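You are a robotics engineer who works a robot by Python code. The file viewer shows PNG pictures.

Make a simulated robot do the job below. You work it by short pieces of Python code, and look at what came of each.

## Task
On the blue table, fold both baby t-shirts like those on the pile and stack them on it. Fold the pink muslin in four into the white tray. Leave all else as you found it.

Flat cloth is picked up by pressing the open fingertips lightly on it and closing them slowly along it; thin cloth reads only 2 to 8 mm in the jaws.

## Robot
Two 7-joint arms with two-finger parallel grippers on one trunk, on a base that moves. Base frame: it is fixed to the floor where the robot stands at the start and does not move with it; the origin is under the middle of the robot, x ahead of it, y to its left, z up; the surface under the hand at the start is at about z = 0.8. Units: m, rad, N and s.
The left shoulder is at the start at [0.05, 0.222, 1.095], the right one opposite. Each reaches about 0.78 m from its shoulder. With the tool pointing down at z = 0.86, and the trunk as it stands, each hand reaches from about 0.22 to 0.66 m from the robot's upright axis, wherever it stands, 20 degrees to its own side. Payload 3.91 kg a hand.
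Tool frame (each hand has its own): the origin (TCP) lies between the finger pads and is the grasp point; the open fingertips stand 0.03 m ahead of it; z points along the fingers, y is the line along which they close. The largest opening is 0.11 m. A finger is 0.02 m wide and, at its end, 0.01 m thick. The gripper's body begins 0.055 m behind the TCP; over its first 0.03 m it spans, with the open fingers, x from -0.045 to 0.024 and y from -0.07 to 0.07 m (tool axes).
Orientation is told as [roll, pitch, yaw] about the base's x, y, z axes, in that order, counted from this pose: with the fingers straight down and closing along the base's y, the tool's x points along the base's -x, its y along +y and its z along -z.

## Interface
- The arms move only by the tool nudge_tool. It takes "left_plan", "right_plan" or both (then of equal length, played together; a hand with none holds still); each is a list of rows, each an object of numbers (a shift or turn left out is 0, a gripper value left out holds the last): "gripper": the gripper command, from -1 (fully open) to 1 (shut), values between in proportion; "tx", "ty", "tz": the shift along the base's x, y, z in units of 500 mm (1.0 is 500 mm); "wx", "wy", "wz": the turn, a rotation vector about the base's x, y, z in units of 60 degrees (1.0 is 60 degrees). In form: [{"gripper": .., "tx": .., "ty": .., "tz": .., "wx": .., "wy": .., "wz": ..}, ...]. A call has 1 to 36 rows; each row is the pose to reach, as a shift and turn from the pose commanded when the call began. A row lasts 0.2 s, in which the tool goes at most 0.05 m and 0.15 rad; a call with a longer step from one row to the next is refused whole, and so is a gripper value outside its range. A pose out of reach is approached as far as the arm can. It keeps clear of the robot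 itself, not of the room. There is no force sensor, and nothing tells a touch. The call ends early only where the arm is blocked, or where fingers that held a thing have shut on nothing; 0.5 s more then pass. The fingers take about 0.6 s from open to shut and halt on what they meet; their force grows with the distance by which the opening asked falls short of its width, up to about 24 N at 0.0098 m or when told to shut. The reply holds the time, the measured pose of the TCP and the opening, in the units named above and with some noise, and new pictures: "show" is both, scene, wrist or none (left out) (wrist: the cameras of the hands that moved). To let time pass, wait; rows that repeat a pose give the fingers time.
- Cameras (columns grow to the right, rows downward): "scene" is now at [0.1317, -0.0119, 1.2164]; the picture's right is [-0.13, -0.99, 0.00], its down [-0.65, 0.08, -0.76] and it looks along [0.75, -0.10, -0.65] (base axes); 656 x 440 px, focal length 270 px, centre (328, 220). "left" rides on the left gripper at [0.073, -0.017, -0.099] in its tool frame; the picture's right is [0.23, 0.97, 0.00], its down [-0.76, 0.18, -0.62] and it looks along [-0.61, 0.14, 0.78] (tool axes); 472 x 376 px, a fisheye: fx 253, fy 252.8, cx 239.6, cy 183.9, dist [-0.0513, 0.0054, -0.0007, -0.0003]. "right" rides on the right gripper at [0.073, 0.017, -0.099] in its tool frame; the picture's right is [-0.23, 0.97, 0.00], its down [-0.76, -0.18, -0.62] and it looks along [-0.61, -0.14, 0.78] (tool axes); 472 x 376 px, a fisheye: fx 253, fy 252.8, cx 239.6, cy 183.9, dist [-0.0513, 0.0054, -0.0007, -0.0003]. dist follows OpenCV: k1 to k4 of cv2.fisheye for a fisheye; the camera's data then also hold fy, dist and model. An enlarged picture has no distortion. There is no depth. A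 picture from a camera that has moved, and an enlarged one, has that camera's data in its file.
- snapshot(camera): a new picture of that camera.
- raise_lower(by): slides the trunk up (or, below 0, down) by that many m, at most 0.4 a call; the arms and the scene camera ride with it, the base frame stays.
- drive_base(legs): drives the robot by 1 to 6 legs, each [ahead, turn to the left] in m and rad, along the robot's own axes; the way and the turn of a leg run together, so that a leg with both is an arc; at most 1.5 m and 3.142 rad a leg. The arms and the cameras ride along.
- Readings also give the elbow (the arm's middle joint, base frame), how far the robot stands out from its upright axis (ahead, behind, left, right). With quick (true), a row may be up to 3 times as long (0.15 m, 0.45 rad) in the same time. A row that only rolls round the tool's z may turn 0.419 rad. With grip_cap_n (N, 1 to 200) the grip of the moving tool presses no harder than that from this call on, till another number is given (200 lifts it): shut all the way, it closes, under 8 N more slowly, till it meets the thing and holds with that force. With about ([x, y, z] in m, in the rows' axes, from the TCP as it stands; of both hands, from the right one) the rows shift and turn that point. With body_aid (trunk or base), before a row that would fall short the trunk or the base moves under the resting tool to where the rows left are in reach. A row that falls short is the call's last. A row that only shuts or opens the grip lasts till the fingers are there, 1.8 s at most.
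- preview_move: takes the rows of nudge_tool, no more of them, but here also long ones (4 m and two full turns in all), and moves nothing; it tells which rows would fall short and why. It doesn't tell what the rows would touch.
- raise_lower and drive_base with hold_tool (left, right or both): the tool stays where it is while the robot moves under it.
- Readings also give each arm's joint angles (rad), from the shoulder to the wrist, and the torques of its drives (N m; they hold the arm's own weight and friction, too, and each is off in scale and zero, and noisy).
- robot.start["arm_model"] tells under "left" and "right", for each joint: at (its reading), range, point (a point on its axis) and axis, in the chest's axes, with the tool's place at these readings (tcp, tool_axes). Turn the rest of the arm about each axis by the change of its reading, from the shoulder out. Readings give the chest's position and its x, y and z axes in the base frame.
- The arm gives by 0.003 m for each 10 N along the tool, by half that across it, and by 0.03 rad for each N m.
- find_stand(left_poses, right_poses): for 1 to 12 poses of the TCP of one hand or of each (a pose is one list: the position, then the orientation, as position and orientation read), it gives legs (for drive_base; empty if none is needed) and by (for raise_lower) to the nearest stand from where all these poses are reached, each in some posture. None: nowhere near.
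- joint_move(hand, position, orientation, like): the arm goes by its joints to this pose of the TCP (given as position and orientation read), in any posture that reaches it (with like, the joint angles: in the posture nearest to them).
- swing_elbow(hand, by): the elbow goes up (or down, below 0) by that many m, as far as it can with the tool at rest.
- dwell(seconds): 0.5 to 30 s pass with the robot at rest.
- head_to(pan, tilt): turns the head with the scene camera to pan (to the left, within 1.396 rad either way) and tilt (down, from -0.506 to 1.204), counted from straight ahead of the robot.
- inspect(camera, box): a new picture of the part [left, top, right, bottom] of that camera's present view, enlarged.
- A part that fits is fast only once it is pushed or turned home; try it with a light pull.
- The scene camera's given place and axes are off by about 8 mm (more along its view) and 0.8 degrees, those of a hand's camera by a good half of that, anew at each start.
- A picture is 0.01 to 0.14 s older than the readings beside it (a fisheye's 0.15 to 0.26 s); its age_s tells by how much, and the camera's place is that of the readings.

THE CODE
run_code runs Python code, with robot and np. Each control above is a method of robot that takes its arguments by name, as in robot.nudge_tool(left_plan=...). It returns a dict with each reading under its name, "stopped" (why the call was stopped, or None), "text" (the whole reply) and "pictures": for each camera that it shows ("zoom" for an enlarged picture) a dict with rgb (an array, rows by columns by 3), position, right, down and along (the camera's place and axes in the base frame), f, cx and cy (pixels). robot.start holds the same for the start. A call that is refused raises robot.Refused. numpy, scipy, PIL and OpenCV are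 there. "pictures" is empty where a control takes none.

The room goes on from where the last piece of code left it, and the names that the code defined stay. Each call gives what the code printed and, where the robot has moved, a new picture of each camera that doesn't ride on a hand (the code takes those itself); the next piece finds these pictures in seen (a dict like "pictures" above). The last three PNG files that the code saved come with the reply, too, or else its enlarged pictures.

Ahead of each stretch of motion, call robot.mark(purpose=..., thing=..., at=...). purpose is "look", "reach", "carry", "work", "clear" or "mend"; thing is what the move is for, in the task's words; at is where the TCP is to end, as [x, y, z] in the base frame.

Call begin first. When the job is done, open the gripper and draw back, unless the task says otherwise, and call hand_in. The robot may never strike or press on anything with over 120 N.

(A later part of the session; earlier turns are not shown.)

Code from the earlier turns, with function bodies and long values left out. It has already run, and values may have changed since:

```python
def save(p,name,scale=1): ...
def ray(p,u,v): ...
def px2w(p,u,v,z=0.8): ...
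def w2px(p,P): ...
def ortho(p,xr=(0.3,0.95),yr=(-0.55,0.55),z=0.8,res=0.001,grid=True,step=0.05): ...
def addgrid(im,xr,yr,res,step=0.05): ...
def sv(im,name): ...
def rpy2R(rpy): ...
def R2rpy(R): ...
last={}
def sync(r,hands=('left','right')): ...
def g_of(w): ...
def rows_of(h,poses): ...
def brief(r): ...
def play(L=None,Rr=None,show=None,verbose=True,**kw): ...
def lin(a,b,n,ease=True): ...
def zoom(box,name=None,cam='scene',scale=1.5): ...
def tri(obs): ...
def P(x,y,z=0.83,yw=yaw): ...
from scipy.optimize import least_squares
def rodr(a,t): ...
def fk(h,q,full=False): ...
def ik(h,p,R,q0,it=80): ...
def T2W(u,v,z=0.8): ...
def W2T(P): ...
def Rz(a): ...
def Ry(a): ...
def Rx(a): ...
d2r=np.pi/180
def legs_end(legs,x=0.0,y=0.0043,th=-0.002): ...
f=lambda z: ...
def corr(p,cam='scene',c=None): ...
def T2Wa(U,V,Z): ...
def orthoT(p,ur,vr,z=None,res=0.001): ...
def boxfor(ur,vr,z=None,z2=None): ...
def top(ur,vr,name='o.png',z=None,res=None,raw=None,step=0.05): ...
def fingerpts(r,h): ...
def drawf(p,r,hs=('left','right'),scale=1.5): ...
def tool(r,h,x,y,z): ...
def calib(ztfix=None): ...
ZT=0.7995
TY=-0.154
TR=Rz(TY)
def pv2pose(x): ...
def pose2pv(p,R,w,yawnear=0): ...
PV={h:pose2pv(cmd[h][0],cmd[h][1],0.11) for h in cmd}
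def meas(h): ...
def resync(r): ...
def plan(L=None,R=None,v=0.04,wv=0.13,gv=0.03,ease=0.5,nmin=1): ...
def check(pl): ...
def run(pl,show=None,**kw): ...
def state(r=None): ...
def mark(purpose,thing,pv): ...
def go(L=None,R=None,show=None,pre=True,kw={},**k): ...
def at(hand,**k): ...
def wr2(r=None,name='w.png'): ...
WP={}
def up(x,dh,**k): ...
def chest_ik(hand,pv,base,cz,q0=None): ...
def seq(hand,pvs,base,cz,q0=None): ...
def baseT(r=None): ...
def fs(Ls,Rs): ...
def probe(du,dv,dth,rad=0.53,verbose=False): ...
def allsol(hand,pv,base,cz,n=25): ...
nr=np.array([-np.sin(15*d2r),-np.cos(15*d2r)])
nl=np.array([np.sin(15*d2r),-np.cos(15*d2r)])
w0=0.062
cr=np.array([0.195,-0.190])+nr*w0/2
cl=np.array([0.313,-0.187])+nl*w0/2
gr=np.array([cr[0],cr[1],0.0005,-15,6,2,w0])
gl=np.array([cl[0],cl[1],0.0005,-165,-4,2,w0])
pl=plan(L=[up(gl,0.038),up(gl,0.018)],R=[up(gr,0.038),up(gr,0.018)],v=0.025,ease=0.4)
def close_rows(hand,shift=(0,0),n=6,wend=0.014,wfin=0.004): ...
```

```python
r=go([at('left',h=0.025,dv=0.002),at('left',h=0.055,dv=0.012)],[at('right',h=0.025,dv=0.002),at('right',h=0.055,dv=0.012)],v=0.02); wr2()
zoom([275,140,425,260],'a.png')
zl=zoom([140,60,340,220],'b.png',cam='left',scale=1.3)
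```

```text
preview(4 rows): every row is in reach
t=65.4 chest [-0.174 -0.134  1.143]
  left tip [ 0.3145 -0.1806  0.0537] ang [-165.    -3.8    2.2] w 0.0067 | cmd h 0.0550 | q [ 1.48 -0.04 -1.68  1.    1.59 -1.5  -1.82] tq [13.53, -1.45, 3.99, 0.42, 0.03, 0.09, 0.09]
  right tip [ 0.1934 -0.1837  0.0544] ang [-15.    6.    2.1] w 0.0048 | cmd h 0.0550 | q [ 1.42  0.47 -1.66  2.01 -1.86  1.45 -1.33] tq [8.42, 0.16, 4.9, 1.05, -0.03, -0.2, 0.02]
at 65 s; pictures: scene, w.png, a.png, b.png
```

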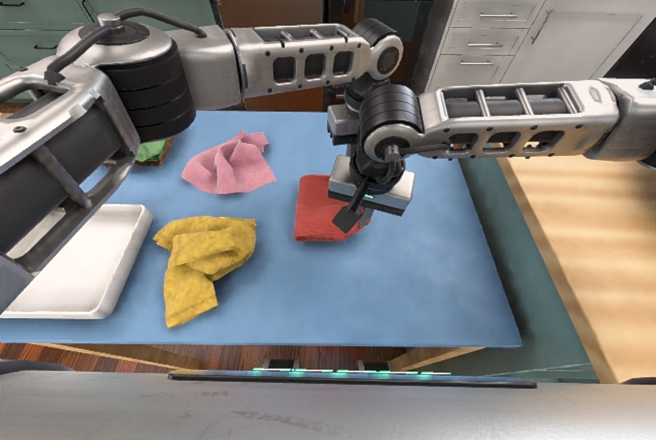

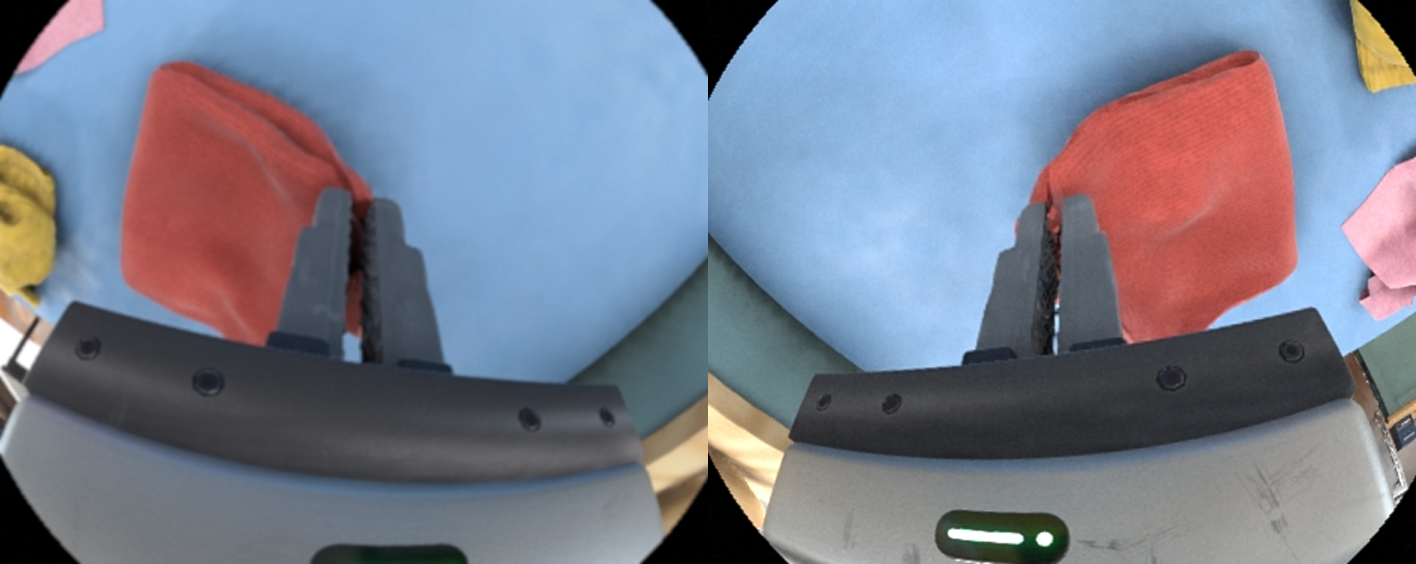

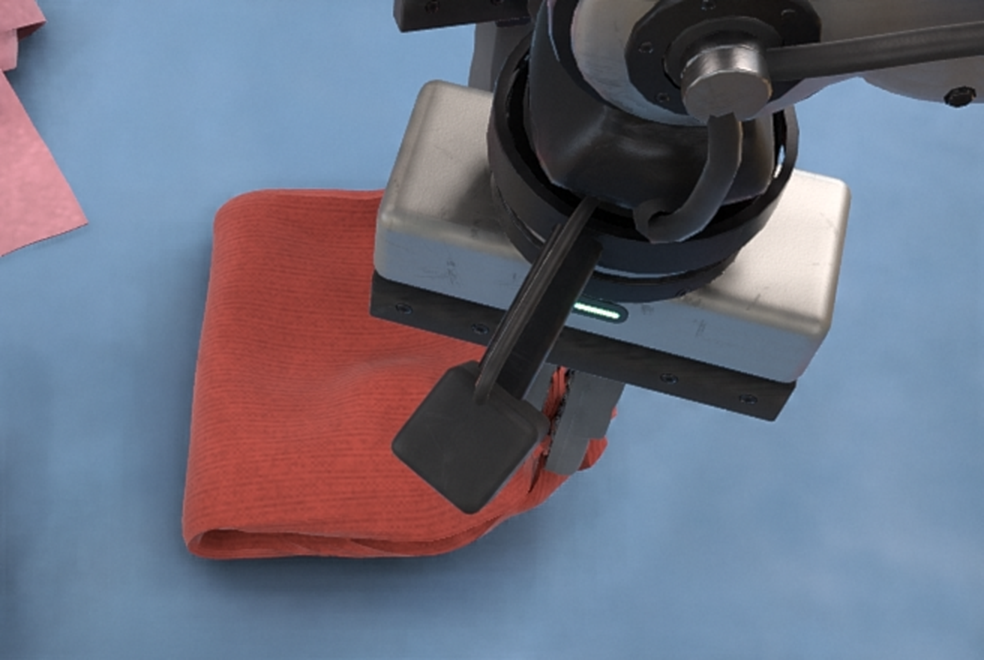

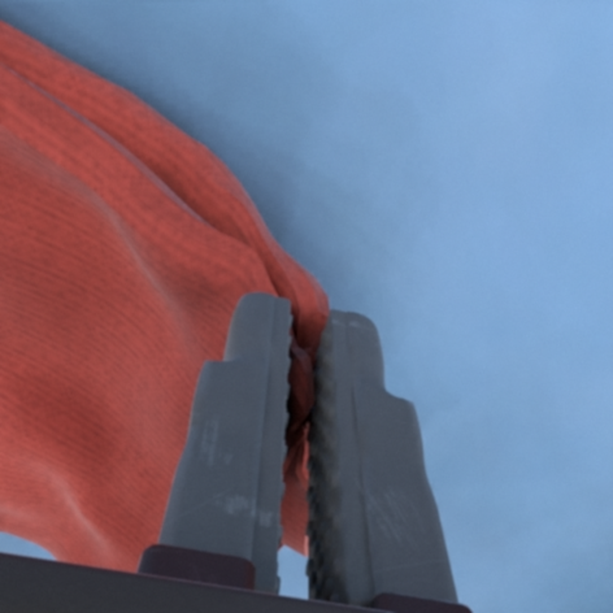

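```python
def pair(cu,cv,h,phi,sep,yl,yr,a=0,b=0,out=5,w=0,dh=0):
    # phi: direction (deg, from +u) from right hand to left hand
    e=np.array([np.cos(phi*d2r),np.sin(phi*d2r)])
    return ([cu+e[0]*sep/2,cv+e[1]*sep/2,h+dh,yl,a-out*e[0],b-out*e[1],w],[cu-e[0]*sep/2,cv-e[1]*sep/2,h-dh,yr,a+out*e[0],b+out*e[1],w])
W=[pair(0.254,-0.14,0.12,0,0.12,-165,-15,1,1),pair(0.254,-0.115,0.18,12,0.12,-153,-3,3,0),pair(0.25,-0.10,0.215,50,0.12,-117,32,12,0,6),pair(0.25,-0.09,0.22,90,0.12,-80,68,25,0,7)]
mark('carry','red baby t-shirt',W[-1][1])
r=go([w[0] for w in W],[w[1] for w in W],v=0.03,wv=0.11)
if r: wr2()
```

```text
preview(19 rows): every row is in reach
t=70.1 chest [-0.174 -0.134  1.143]
  left tip [ 0.2493 -0.0301  0.2187] ang [-80.   24.8  -7.1] w 0.0067 | cmd h 0.2200 | q [ 1.83  0.78 -1.57  2.2   1.41 -1.43  0.06] tq [9.7, -1.25, 4.86, -0.97, -0.3, 0.24, 0.06]
  right tip [ 0.2491 -0.1493  0.2191] ang [67.8 24.8  7.2] w 0.0048 | cmd h 0.2200 | q [ 1.74  0.42 -1.48  2.02 -1.8   1.53 -2.73] tq [8.96, 0.65, 5.09, -0.59, -0.3, -0.17, 0.0]
at 70 s; pictures: scene, w.png
```

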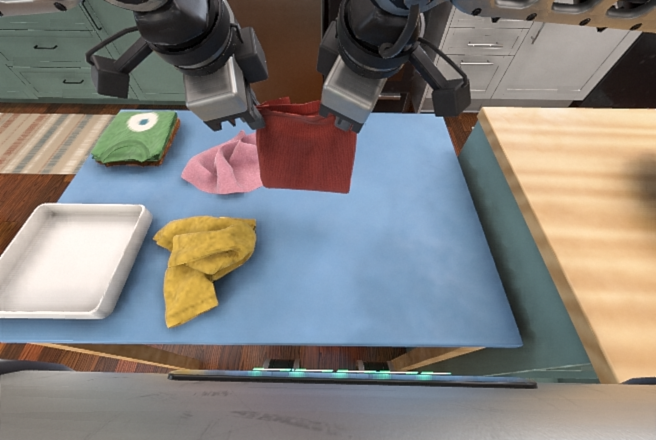

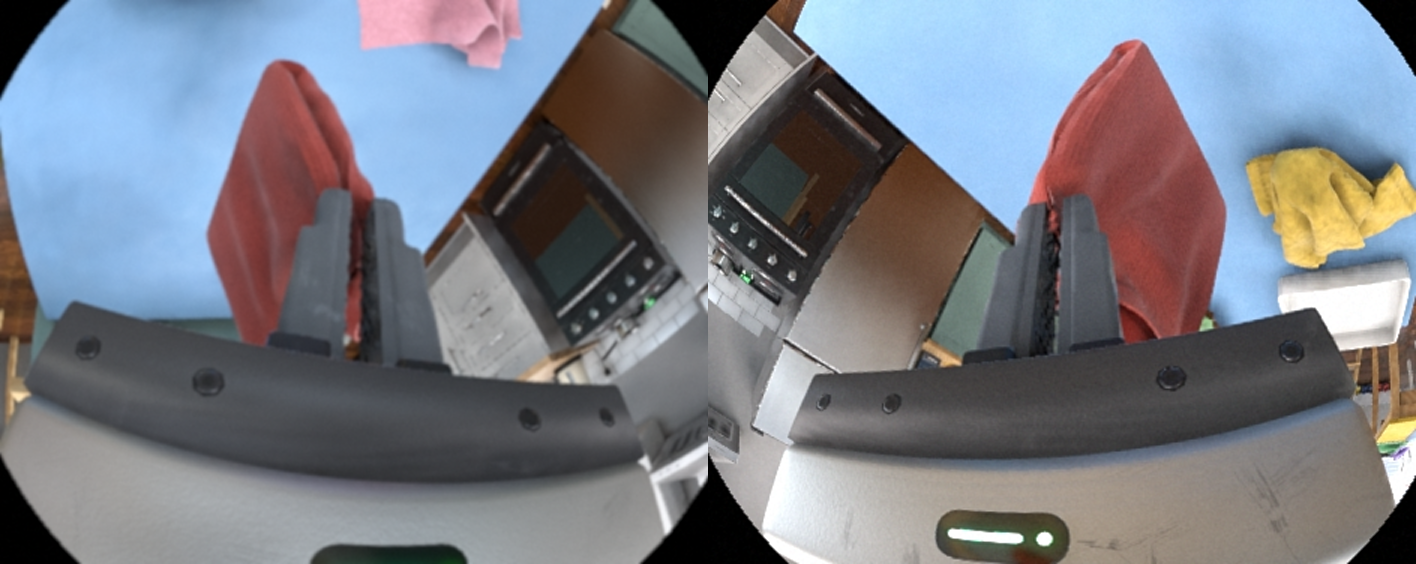

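```python
def baseT(r=None):
    r=r or last; c=W2T(r['chest position']); ax=np.array(r['chest axes'])[0]
    return c[0],c[1],(np.arctan2(ax[1],ax[0])-TY)/d2r
b=baseT(); print(b)
def mk(z): return [[z[0],0.0],[0.0,1.2],[z[1],0.0],[0.18,z[2]]]
z=least_squares(lambda z:np.array(legs_end(mk(z),b[0],b[1],b[2]*d2r))-[-0.25,0.098,1.5*d2r],[-0.26,0.14,-1.19]).x
legs=[[float(a),float(t)] for a,t in mk(z)]; print(legs)
mark('carry','red baby t-shirt',[0.25,0.09,0.22,68,25,7,0])
r=robot.drive_base(legs=legs); resync(r); print(r['stopped'],baseT()); state(r)
```

```text
(np.float64(-0.1742469457866441), np.float64(-0.13441692996662247), np.float64(-0.667972501859277))
[[-0.26861256495078906, 0.0], [0.0, 1.2], [0.14255671013344412, 0.0], [0.18, -1.1621617417498566]]
None (np.float64(-0.256383589532773), np.float64(0.09287385681128786), np.float64(1.3830025334007736))
t=79.3 chest [-0.256  0.093  1.143]
  left tip [0.1638 0.2126 0.2197] ang [-78.1  25.3  -6.2] w 0.0059 | cmd h 0.2197 | q [ 1.83  0.78 -1.57  2.2   1.41 -1.43  0.06] tq [8.98, -0.74, 4.9, -0.75, -0.35, 0.33, 0.03]
  right tip [0.1673 0.093  0.2189] ang [70.1 24.8  8. ] w 0.0048 | cmd h 0.2189 | q [ 1.74  0.42 -1.48  2.02 -1.8   1.53 -2.73] tq [9.28, 0.93, 5.07, -0.67, -0.34, -0.12, 0.06]
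at 79 s; pictures: scene
```

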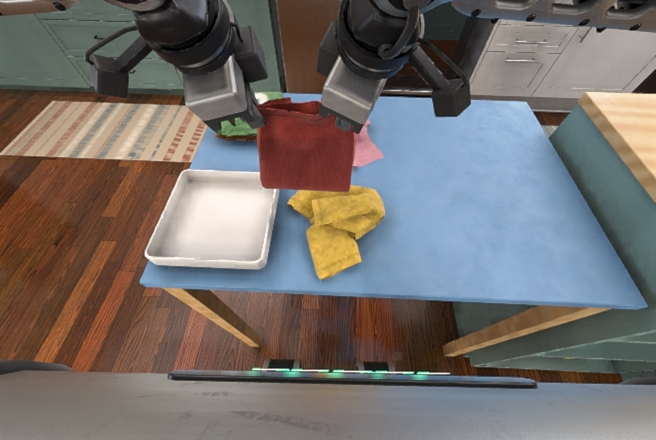

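```python
probe(0.075,0,0,rad=0.545)
top((-0.03,0.62),(-0.5,0.5))
for B in [(-0.176,0.095,1.4)]:
  for cz in (1.143,1.10):
    q=seq('right',[[0.4,0.26,0.22,68,40,12,0],[0.51,0.26,0.19,68,60,12,0],[0.44,0.26,0.11,68,50,12,0],[0.385,0.26,0.05,68,30,12,0]],B,cz)
```

```text
(0.075, 0, 0) -> [0.075 0.    0.   ] 0.0
right
   (-0.176, 0.095, 1.4)
   [ 1.7 -0.1 -1.6  1.1 -2.1  1.2 -2.9] e0.000
   [ 1.5 -0.3 -1.8  0.7 -2.5  0.9 -2.8] e0.000
   [ 1.5 -0.2 -1.8  1.  -2.5  1.  -2.7] e0.000
   [ 1.4 -0.2 -1.7  1.  -2.1  1.  -2.9] e0.000
right
   (-0.176, 0.095, 1.4)
   [ 1.8 -0.2 -1.5  1.1 -2.   1.3 -3. ] e0.000
   [ 1.6 -0.3 -1.7  0.7 -2.4  0.9 -2.9] e0.000
   [ 1.5 -0.2 -1.7  1.1 -2.4  1.1 -2.8] e0.000
   [ 1.5 -0.2 -1.7  1.  -2.1  1.1 -2.9] e0.000
at 80 s; pictures: scene, o.png
```

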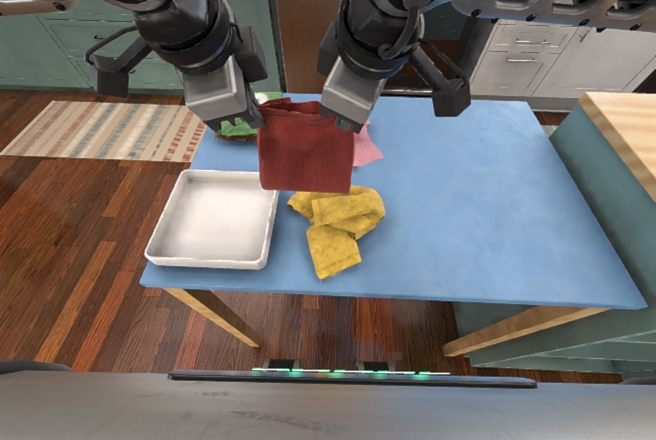

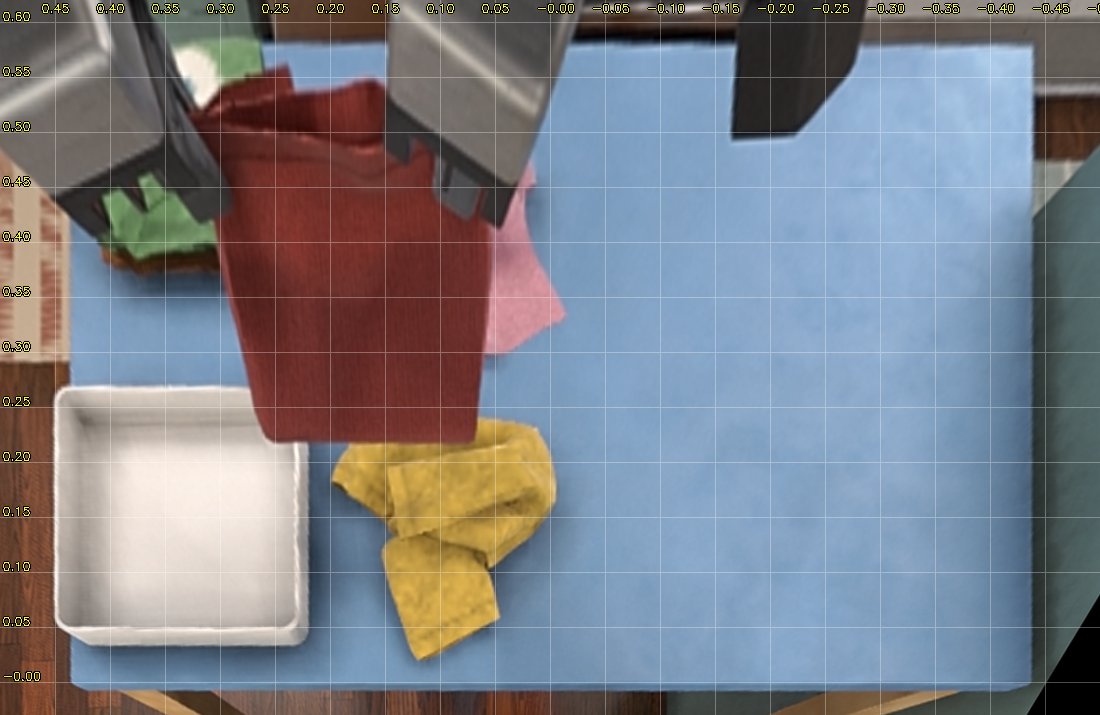

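```python
r=robot.drive_base(legs=[[0.08,0.0]]); resync(r); print(r['stopped'],baseT())
W=[pair(0.38,0.27,0.215,90,0.12,-79,69,40,3,7),pair(0.498,0.319,0.18,90,0.12,-79,68,55,4,7)]
mark('carry','red baby t-shirt',W[-1][1])
r=go([w[0] for w in W],[w[1] for w in W],v=0.028,wv=0.11)
if r: wr2(); za=zoom([120,30,320,200],'a.png')
```

```text
None (np.float64(-0.17639611666340535), np.float64(0.09456328984404691), np.float64(1.3716403925251075))
preview(12 rows): every row is in reach
t=84.7 chest [-0.176  0.095  1.143]
  left tip [0.4984 0.3788 0.1802] ang [-78.9  55.2  -3.1] w 0.0052 | cmd h 0.1800 | q [ 1.55  0.86 -1.66  1.49  0.84 -0.71 -0.4 ] tq [12.83, -0.05, 5.82, 0.44, -0.42, 0.62, 0.05]
  right tip [0.4985 0.2585 0.1809] ang [67.9 54.9 11.2] w 0.0044 | cmd h 0.1800 | q [ 1.56 -0.3  -1.74  0.7  -2.35  0.9  -2.92] tq [11.81, 0.18, 3.38, -0.59, -0.47, -0.41, -0.01]
at 85 s; pictures: scene, w.png, a.png
```

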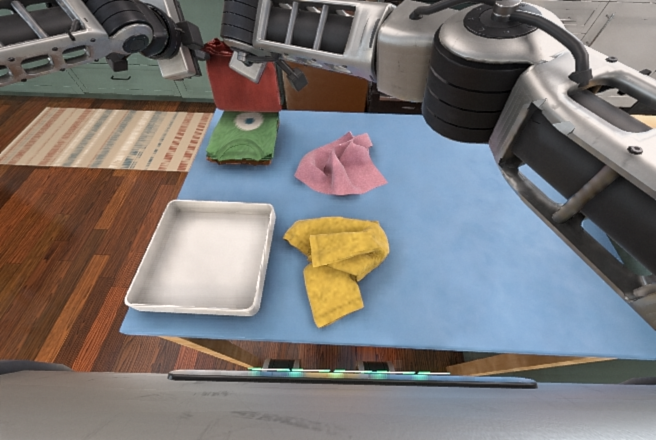

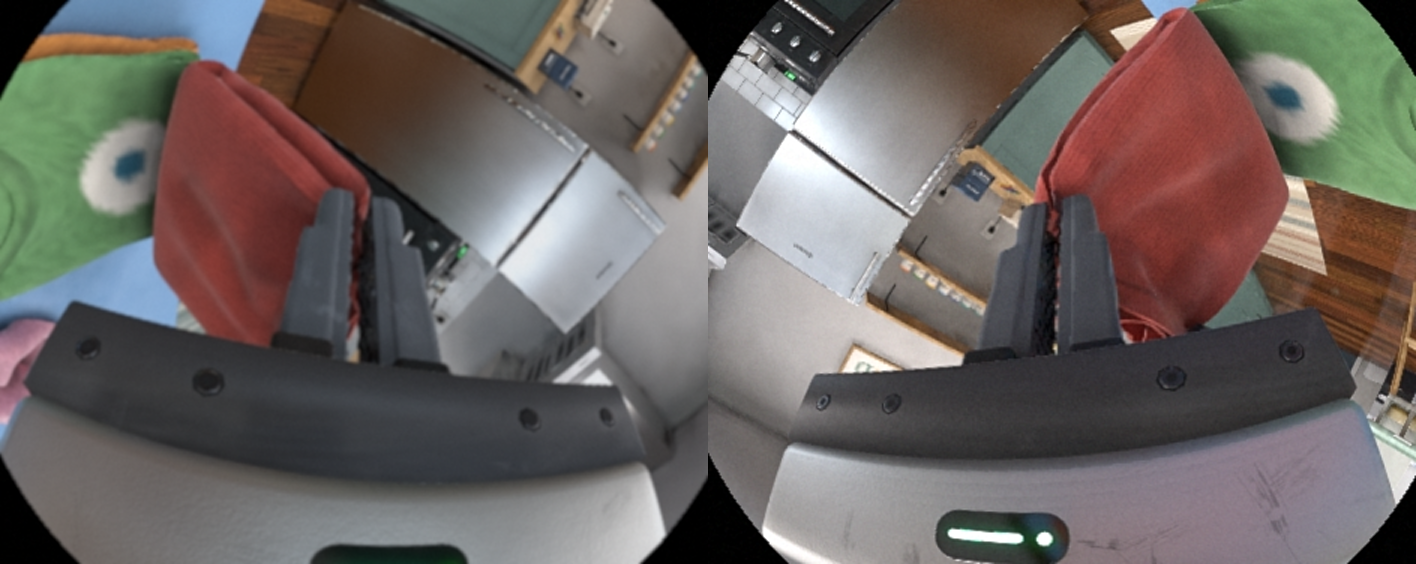

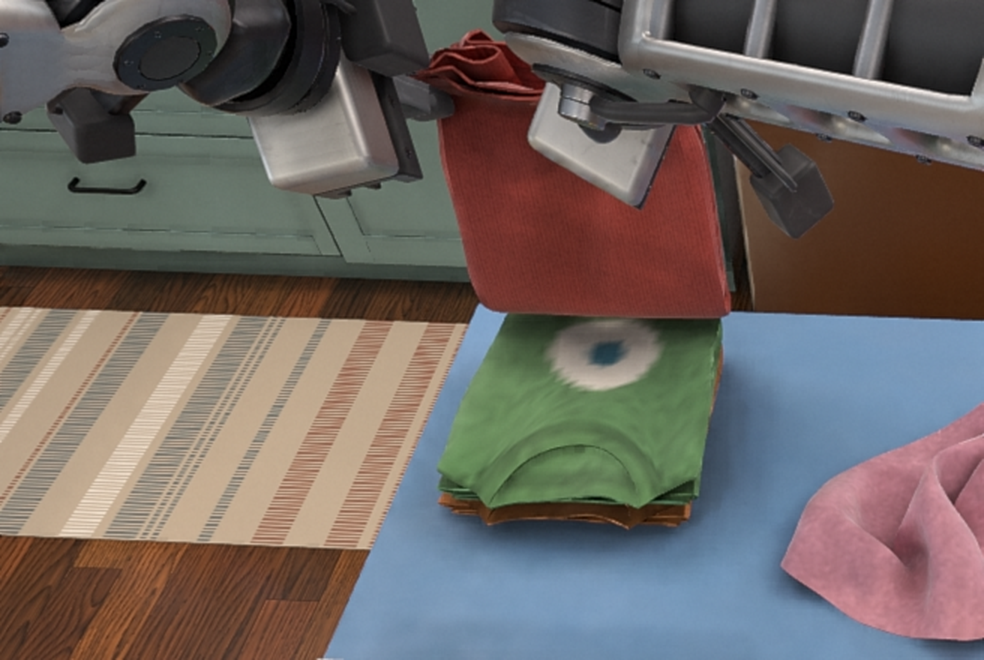

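```python
c=tri([(corr(za),487/1.5,312/1.5),(WP['left'],200/1.5,62/1.5),(WP['right'],(1287-708)/1.5,193/1.5)]); print(W2T(c[0]),c[1])
c=tri([(corr(za),724/1.5,315/1.5),(WP['left'],154/1.5,250/1.5),(WP['right'],(1180-708)/1.5,8/1.5)]); print(W2T(c[0]),c[1])
c=tri([(corr(za),606/1.5,353/1.5),(WP['left'],130/1.5,167/1.5),(WP['right'],(1286-708)/1.5,97/1.5)]); print('flower',W2T(c[0]),c[1])
```

```text
[0.49903557 0.39157483 0.85222229] [array([-0.9, -3.1]), array([-1.9, -0.8]), array([ 0.2, -1.3])]
[0.50483418 0.2420448  0.84828988] [array([1.3, 0.3]), array([4.3, 0.9]), array([ 6.7, -1. ])]
flower [0.47972859 0.3158507  0.83594575] [array([-0. ,  0.3]), array([1.9, 0.3]), array([ 1.7, -0.3])]
at 85 s; pictures: none, as the robot has not moved
```

```python
vc=0.3205
W=[pair(0.503,vc,0.166,90,0.12,-79,68,56,4,7),pair(0.488,vc,0.143,90,0.12,-79,68,55,4,7),pair(0.46,vc,0.114,90,0.12,-78,69,53,3,7),pair(0.427,vc,0.082,90,0.12,-77,70,50,2,7),pair(0.401,vc,0.057,90,0.12,-76,72,46,1,7)]
mark('carry','red baby t-shirt',W[-1][1])
r=go([w[0] for w in W],[w[1] for w in W],v=0.018,wv=0.11)
if r: wr2(); za=zoom([150,60,320,200],'a.png')
```

```text
preview(10 rows): every row is in reach
t=87.4 chest [-0.176  0.095  1.142]
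  left tip [0.4009 0.3808 0.0571] ang [-76.2  46.1  -6.4] w 0.0056 | cmd h 0.0570 | q [ 1.34  1.04 -1.71  1.75  0.68 -0.66 -0.17] tq [10.11, 1.2, 4.79, 1.12, -0.16, 0.32, 0.09]
  right tip [0.401  0.2605 0.0585] ang [71.9 45.9  7.9] w 0.0044 | cmd h 0.0570 | q [ 1.46 -0.26 -1.92  1.03 -2.38  1.04 -2.69] tq [10.04, 0.03, 4.06, -0.5, -0.41, -0.03, -0.03]
at 87 s; pictures: scene, w.png, a.png
```

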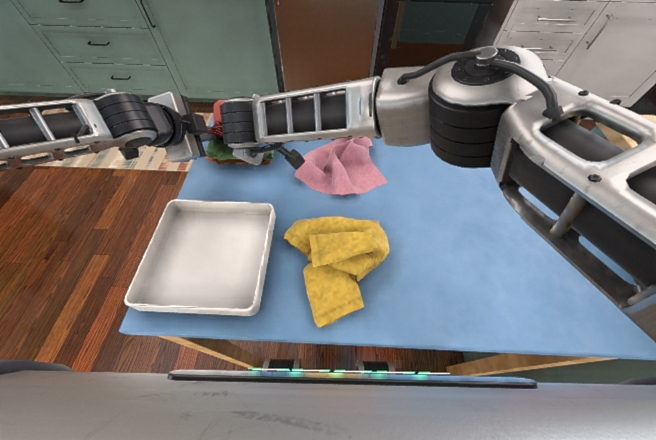

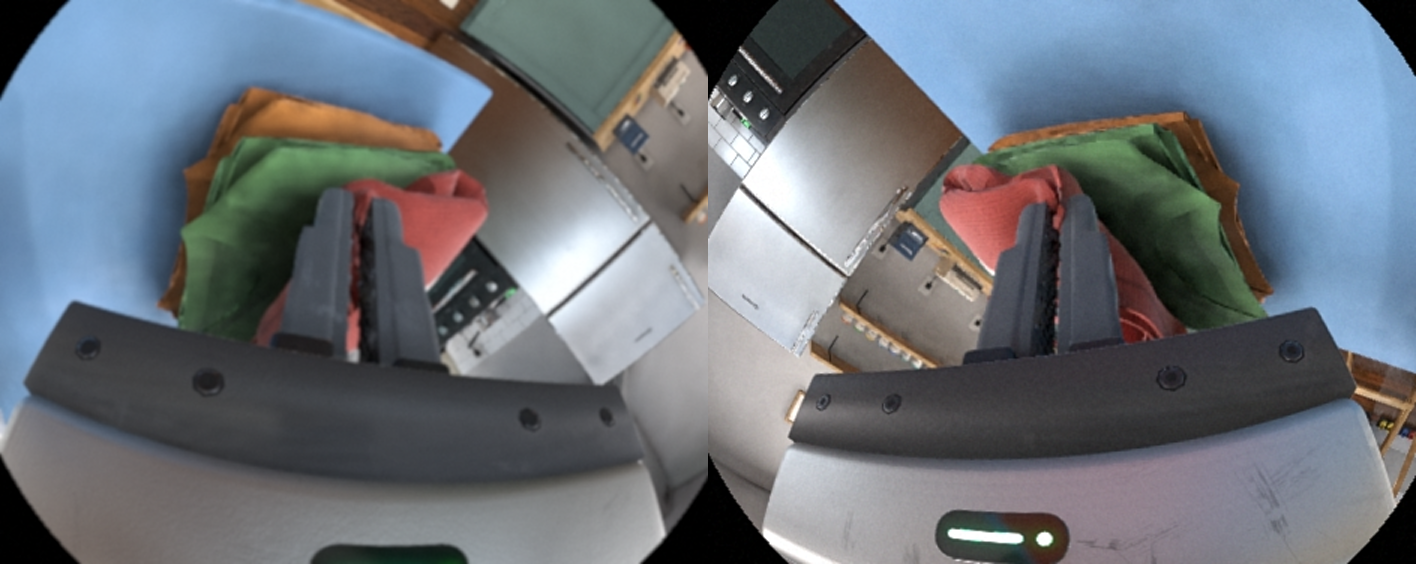

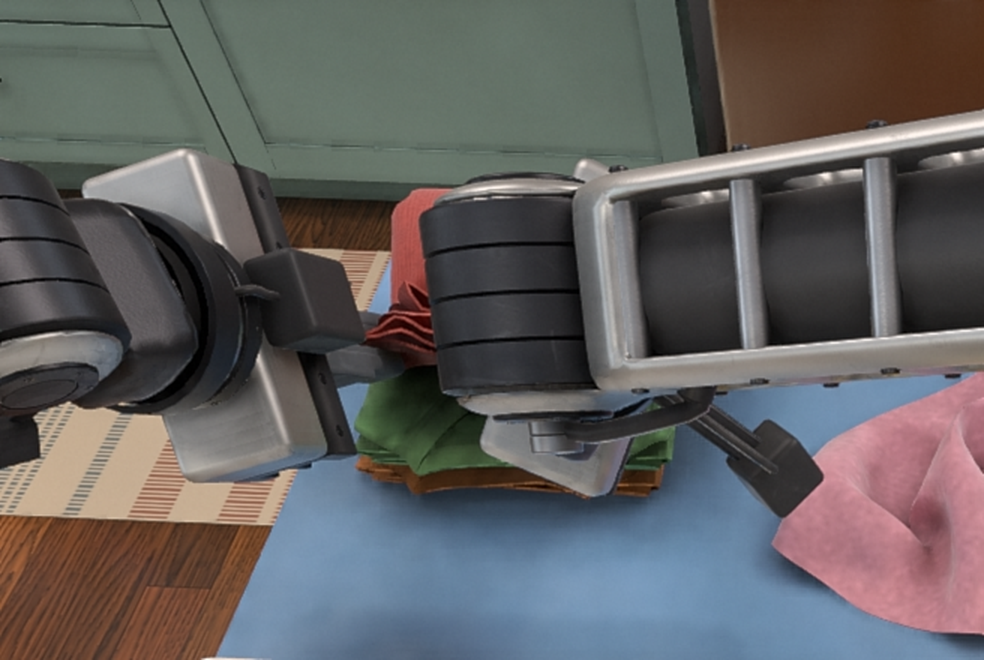

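```python
def onv(p,u,v,vv):
    d=TR.T@ray(p,u,v); o=W2T(p['position']); return o+d*(vv-o[1])/d[1]
print(onv(corr(za),395/1.5,205/1.5,0.392),onv(WP['left'],460/1.5,171/1.5,0.392),onv(WP['left'],452/1.5,153/1.5,0.392))
print(onv(WP['right'],(955-708)/1.5,168/1.5,0.245),onv(WP['right'],(982-708)/1.5,155/1.5,0.247))
c=tri([(corr(za),397/1.5,203/1.5),(WP['left'],462/1.5,171/1.5)]); print(W2T(c[0]),c[1])
zoom([150,50,350,190],'b.png',cam='left',scale=1.3); zoom([130,50,330,190],'c.png',cam='right',scale=1.3)
```

```text
[0.49122079 0.392      0.87171614] [0.49318085 0.392      0.84445567] [0.50937957 0.392      0.82734466]
[0.52650226 0.245      0.83891526] [0.50459993 0.247      0.82698719]
[0.50331745 0.395002   0.85258263] [array([ 7.7, 14.2]), array([11.5,  3.9])]
at 87 s; pictures: b.png, c.png
```

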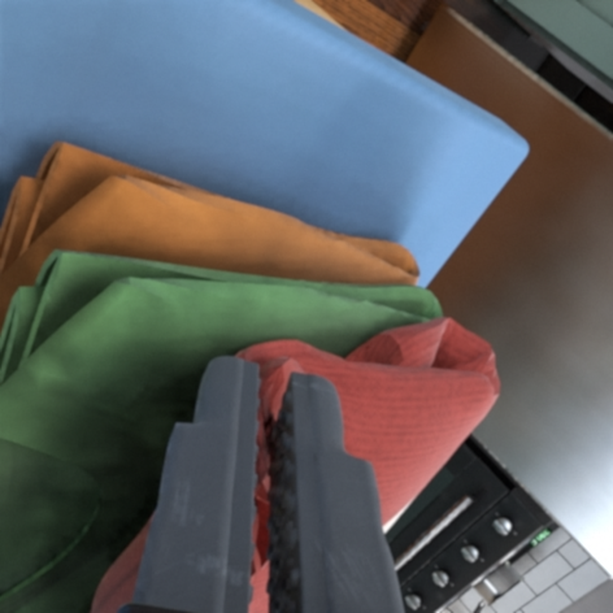

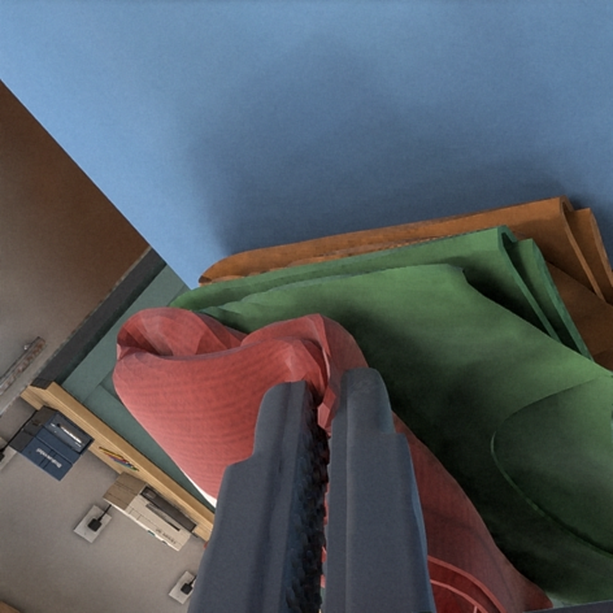

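```python
L=[at('left',du=-0.006,w=0.0),at('left',du=-0.010,w=0.022,dh=0.001),at('left',du=-0.035,w=0.028,dh=0.004),at('left',du=-0.075,dv=0.01,w=0.035,h=0.09,a=40),[0.25,0.36,0.14,-80,15,0,0.045]]
R=[at('right',du=-0.006,w=0.0),at('right',du=-0.010,w=0.022,dh=0.001),at('right',du=-0.035,w=0.028,dh=0.004),at('right',du=-0.075,dv=-0.015,w=0.035,h=0.09,a=40,yaw=65),[0.24,0.08,0.14,25,15,0,0.045]]
L.append([0.19,0.34,0.16,-60,5,0,0.045]); R.append([0.17,-0.10,0.16,-10,5,0,0.045])
pl=plan(L[:3],R[:3],v=0.016,gv=0.016,ease=0.0)
for h in pl:
    w=pl[h][:,6]; pl[h][:,6]=np.where(w<0.014,0,w)
keep=dict(PV); PV['left'],PV['right']=L[2],R[2]; p2=plan(L[3:],R[3:],v=0.04,ease=0.3); PV.update(keep)
pl={h:np.vstack([pl[h],p2[h]]) for h in pl}
if check(pl):
    mark('clear','red baby t-shirt',R[-1]); r=run(pl)
    za=zoom([180,85,310,185],'a.png'); top((0.3,0.57),(0.18,0.46),'b.png',z=ZT+0.052,res=0.0004,step=0.02)
```

```text
preview(18 rows): every row is in reach
t=91.6 chest [-0.176  0.095  1.142]
  left tip [0.1897 0.3404 0.16  ] ang [-60.    4.8   0.1] w 0.0448 | cmd h 0.1600 | q [ 1.74  1.11 -1.62  2.18  1.61 -1.57  0.  ] tq [8.09, -2.01, 4.65, -0.56, 0.1, 0.01, 0.03]
  right tip [ 0.1699 -0.0995  0.1609] ang [-9.9  5.  -0.2] w 0.0440 | cmd h 0.1600 | q [ 1.52  1.03 -1.37  2.3  -1.56  1.69 -1.68] tq [7.3, 1.27, 4.09, -0.33, -0.09, 0.01, 0.04]
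at 92 s; pictures: scene, a.png, b.png
```

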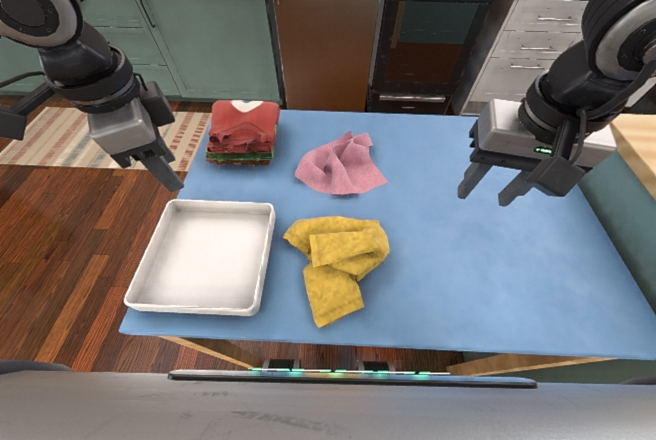

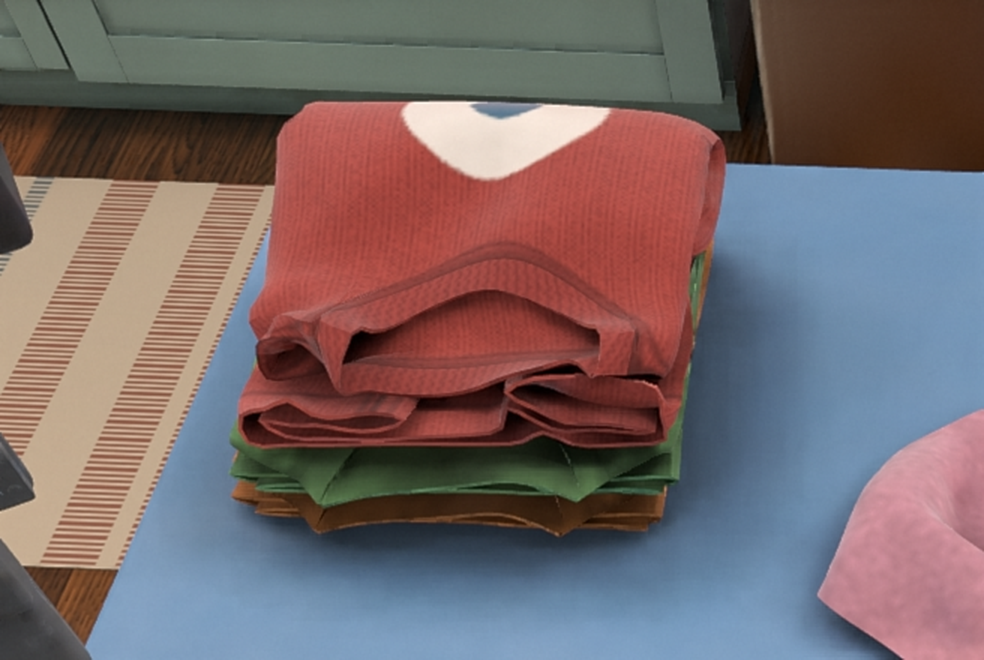

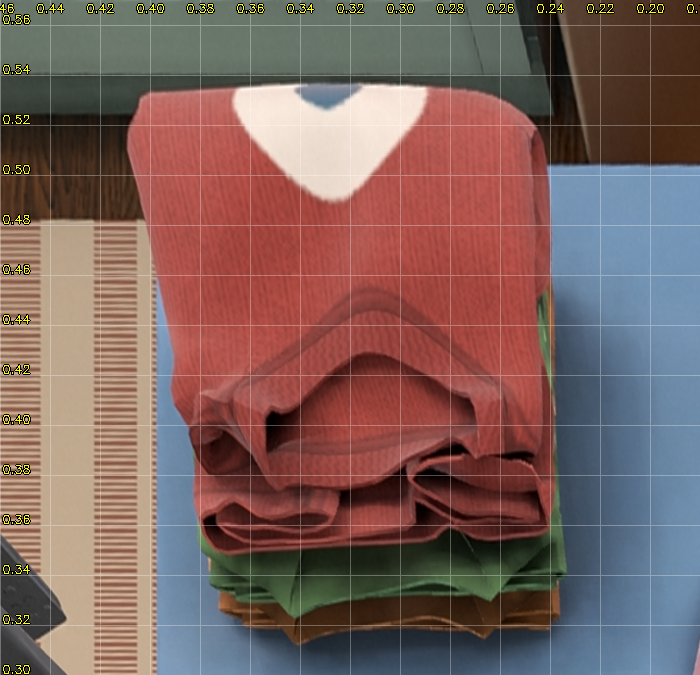

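```python
wr2()
for h,nm in (('left','a.png'),('right','b.png')):
    uv=w2px(WP[h],T2W(0.44,0.32,0.85)); print(h,uv)
    u0,v0=np.clip(uv,[50,50],[422,326])
    globals()['z'+h]=corr(zoom([u0-50,v0-50,u0+50,v0+50],nm,cam=h,scale=1.5),h)
```

```text
left [346.57144391 207.89016994]
right [486.19708744 162.61251038]
at 92 s; pictures: w.png, a.png, b.png
```

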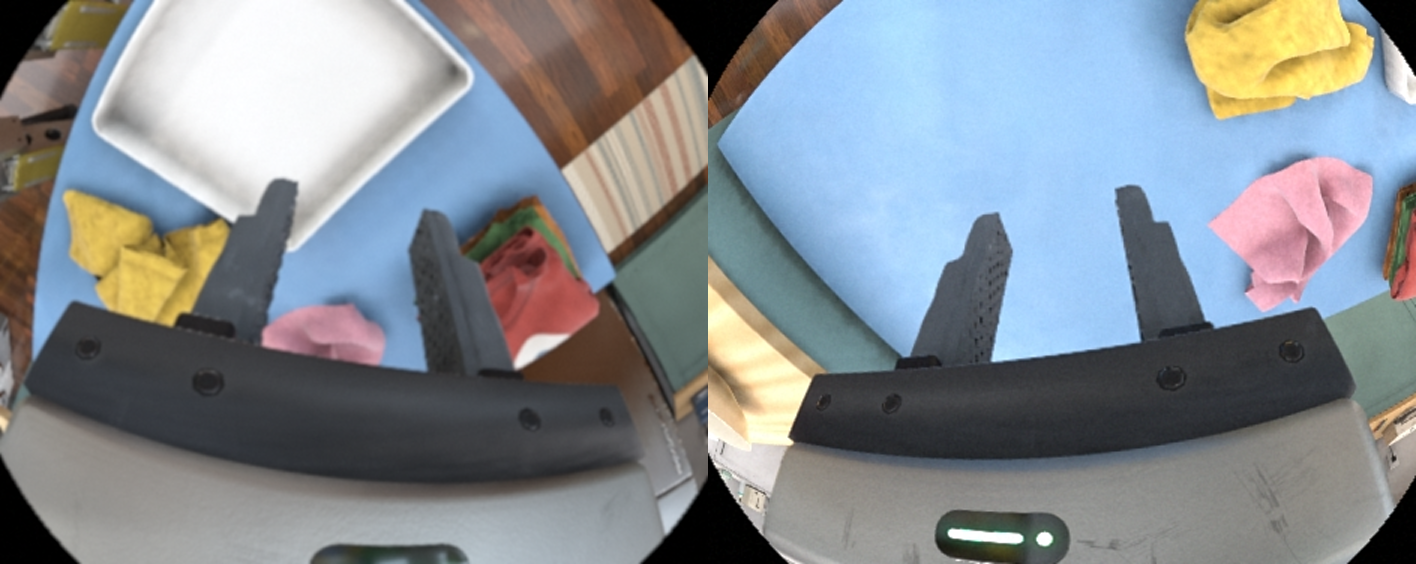

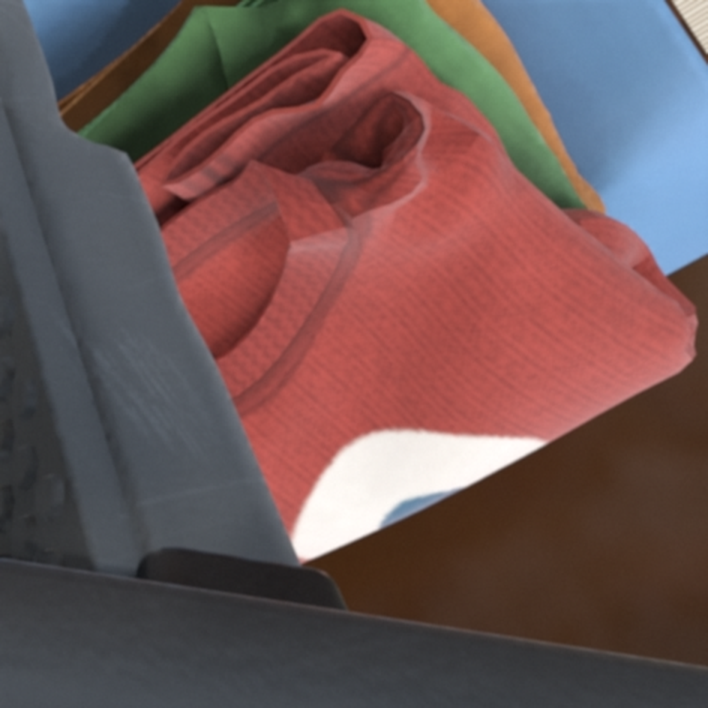

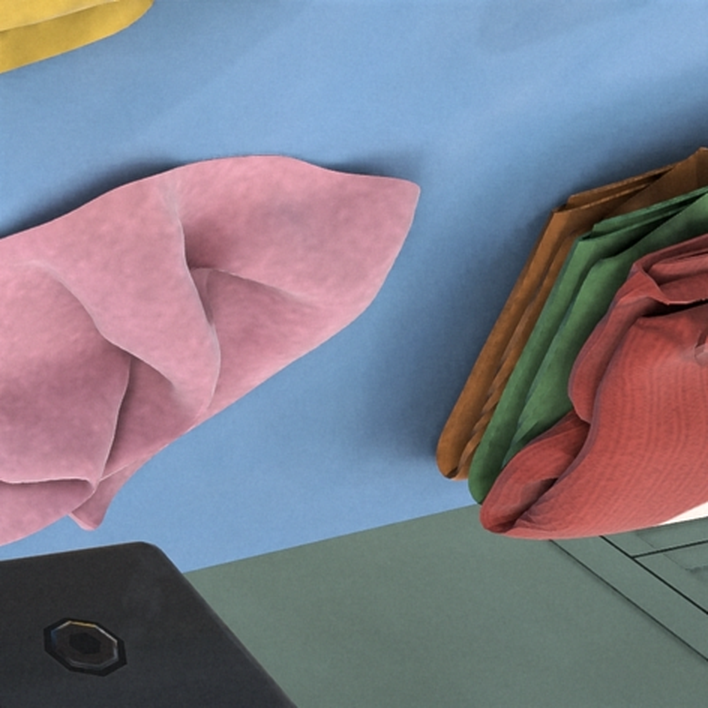

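```python
zs=corr(za)
for nm,o in [('hemL',[(zs,247,443),(zleft,340,12)]),('collarL',[(zs,337,392),(zleft,255,160)]),('print',[(zs,493,179),(zleft,380,431)]),('farL',[(zs,281,126),(zleft,695,330)]),
             ('hemR',[(zs,668,441),(zright,637,264)]),('farR',[(zs,725,148),(zright,483,515)]),('tuckR',[(zs,697,255),(zright,580,420)]),('greenTipL',[(zs,320,506),(zleft,197,7)]),('greenNR',[(zs,677,482),(zright,580,237)]),('neckL',[(zs,352,334),(zleft,290,240)])]:
    c=tri([(p_,u/1.5,v/1.5) for p_,u,v in o]); print(nm,np.round(W2T(c[0])-[0,0,ZT],4),c[1])
```

```text
hemL [0.3573 0.379  0.0443] [array([0. , 1.2]), array([1. , 1.6])]
collarL [0.3655 0.3465 0.0595] [array([0.1, 2.1]), array([1.7, 2.5])]
print [0.4746 0.318  0.0633] [array([-0. , -0.7]), array([-0.6, -0.5])]
farL [0.4848 0.3927 0.0738] [array([0.2, 0.5]), array([0.5, 0.6])]
hemR [0.3666 0.242  0.044 ] [array([ 0.1, -0. ]), array([-0.,  0.])]
farR [0.5147 0.2442 0.0464] [array([-1. ,  6.9]), array([1.3, 5.1])]
tuckR [0.4361 0.2408 0.0594] [array([-0.7,  6.9]), array([1.7, 5.6])]
greenTipL [0.3442 0.3564 0.0296] [array([-0.1,  1.6]), array([1.1, 2. ])]
greenNR [0.3673 0.2424 0.0239] [array([0. , 1.6]), array([0.4, 1.3])]
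neckL [0.38   0.3415 0.0713] [array([0.2, 1.2]), array([1. , 1.5])]
at 92 s; pictures: none, as the robot has not moved
```

```python
gl=np.array([0.379,0.371,0.064,-80,28,-5,0.065]); gr=np.array([0.388,0.259,0.065,70,30,9,0.065])
L=[[0.28,0.365,0.135,-74,20,-3,0.06],up(gl,0.03,du=-0.015),gl]; R=[[0.27,0.13,0.145,45,22,6,0.06],up(gr,0.03,du=-0.015,dv=-0.008),gr]
mark('mend','red baby t-shirt',gr)
r=go(L,R,v=0.035)
def corners(h):
    return [[np.round(W2T(p_)-[0,0,ZT],3) for p_ in f_] for f_ in fingerpts(last,h)]
if r:
    wr2()
    for h in ('left','right'): print(h,*corners(h),sep='\n')
```

```text
preview(15 rows): every row is in reach
t=95.1 chest [-0.176  0.095  1.143]
  left tip [0.3792 0.3711 0.0637] ang [-80.   27.9  -5.1] w 0.0636 | cmd h 0.0640 | q [ 1.44  0.96 -1.68  1.67  1.18 -0.94 -0.58] tq [10.49, -0.12, 5.34, 1.08, -0.23, 0.59, 0.09]
  right tip [0.3882 0.2593 0.0656] ang [70.2 30.1  9.2] w 0.0640 | cmd h 0.0650 | q [ 1.43 -0.23 -1.71  0.94 -2.1   1.1  -3.  ] tq [10.58, 0.21, 3.95, 0.43, -0.38, -0.42, 0.05]
left
[array([0.353, 0.355, 0.051]), array([0.35 , 0.375, 0.048]), array([0.341, 0.373, 0.043]), array([0.344, 0.353, 0.047])]
[array([0.408, 0.367, 0.08 ]), array([0.406, 0.387, 0.076]), array([0.414, 0.389, 0.081]), array([0.417, 0.369, 0.084])]
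right
[array([0.417, 0.257, 0.082]), array([0.412, 0.238, 0.076]), array([0.42 , 0.235, 0.08 ]), array([0.426, 0.253, 0.086])]
[array([0.364, 0.28 , 0.055]), array([0.359, 0.262, 0.049]), array([0.351, 0.266, 0.045]), array([0.356, 0.284, 0.051])]
at 95 s; pictures: scene, w.png
```

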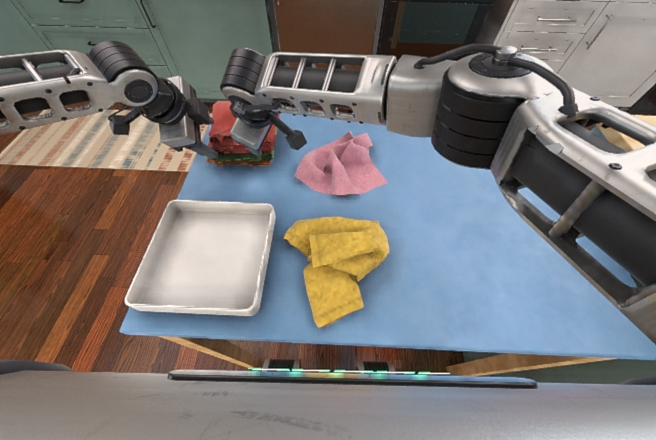

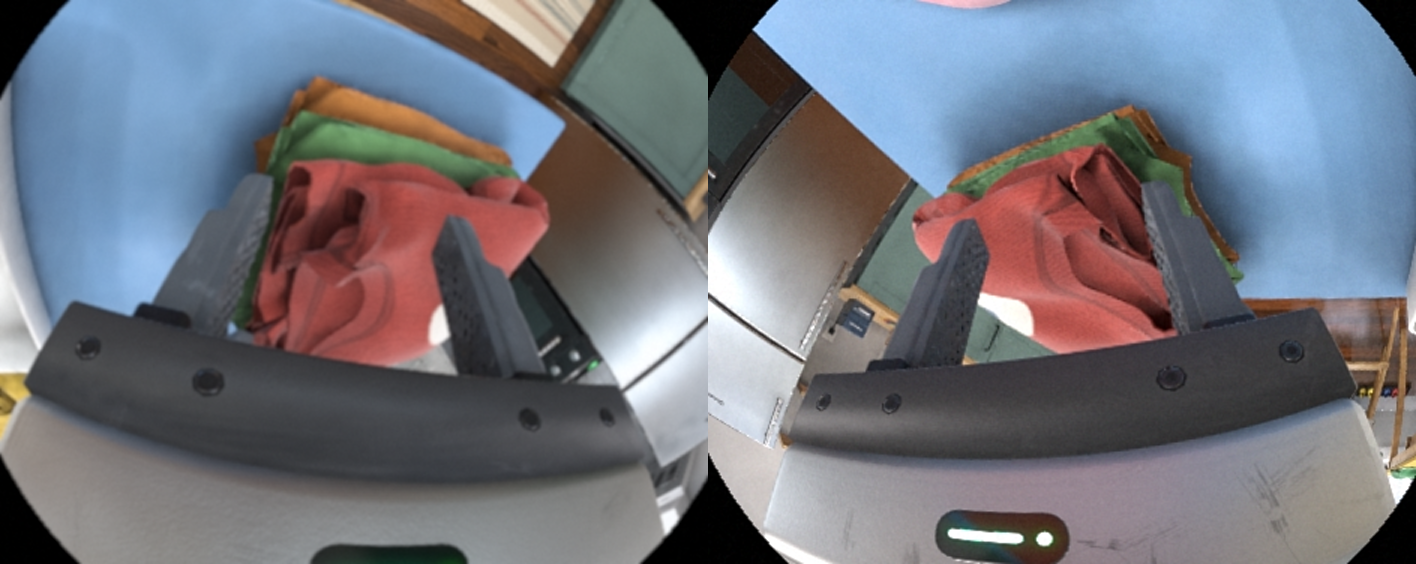

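```python
r=go([at('left',dh=-0.007,du=0.004)],[at('right',dh=-0.009,du=0.001)],v=0.005,pre=False); wr2()
```

```text
t=97.3 chest [-0.177  0.094  1.143]
  left tip [0.3829 0.3711 0.0574] ang [-80.   28.1  -5.2] w 0.0636 | cmd h 0.0570 | q [ 1.43  0.95 -1.69  1.64  1.18 -0.93 -0.58] tq [10.55, -0.04, 5.44, 1.09, -0.23, 0.52, 0.12]
  right tip [0.3881 0.2592 0.0589] ang [70.1 29.8  9.3] w 0.0640 | cmd h 0.0560 | q [ 1.42 -0.23 -1.71  0.92 -2.1   1.08 -3.01] tq [9.44, -0.38, 3.15, -0.31, -0.38, -0.38, -0.01]
at 98 s; pictures: scene, w.png
```

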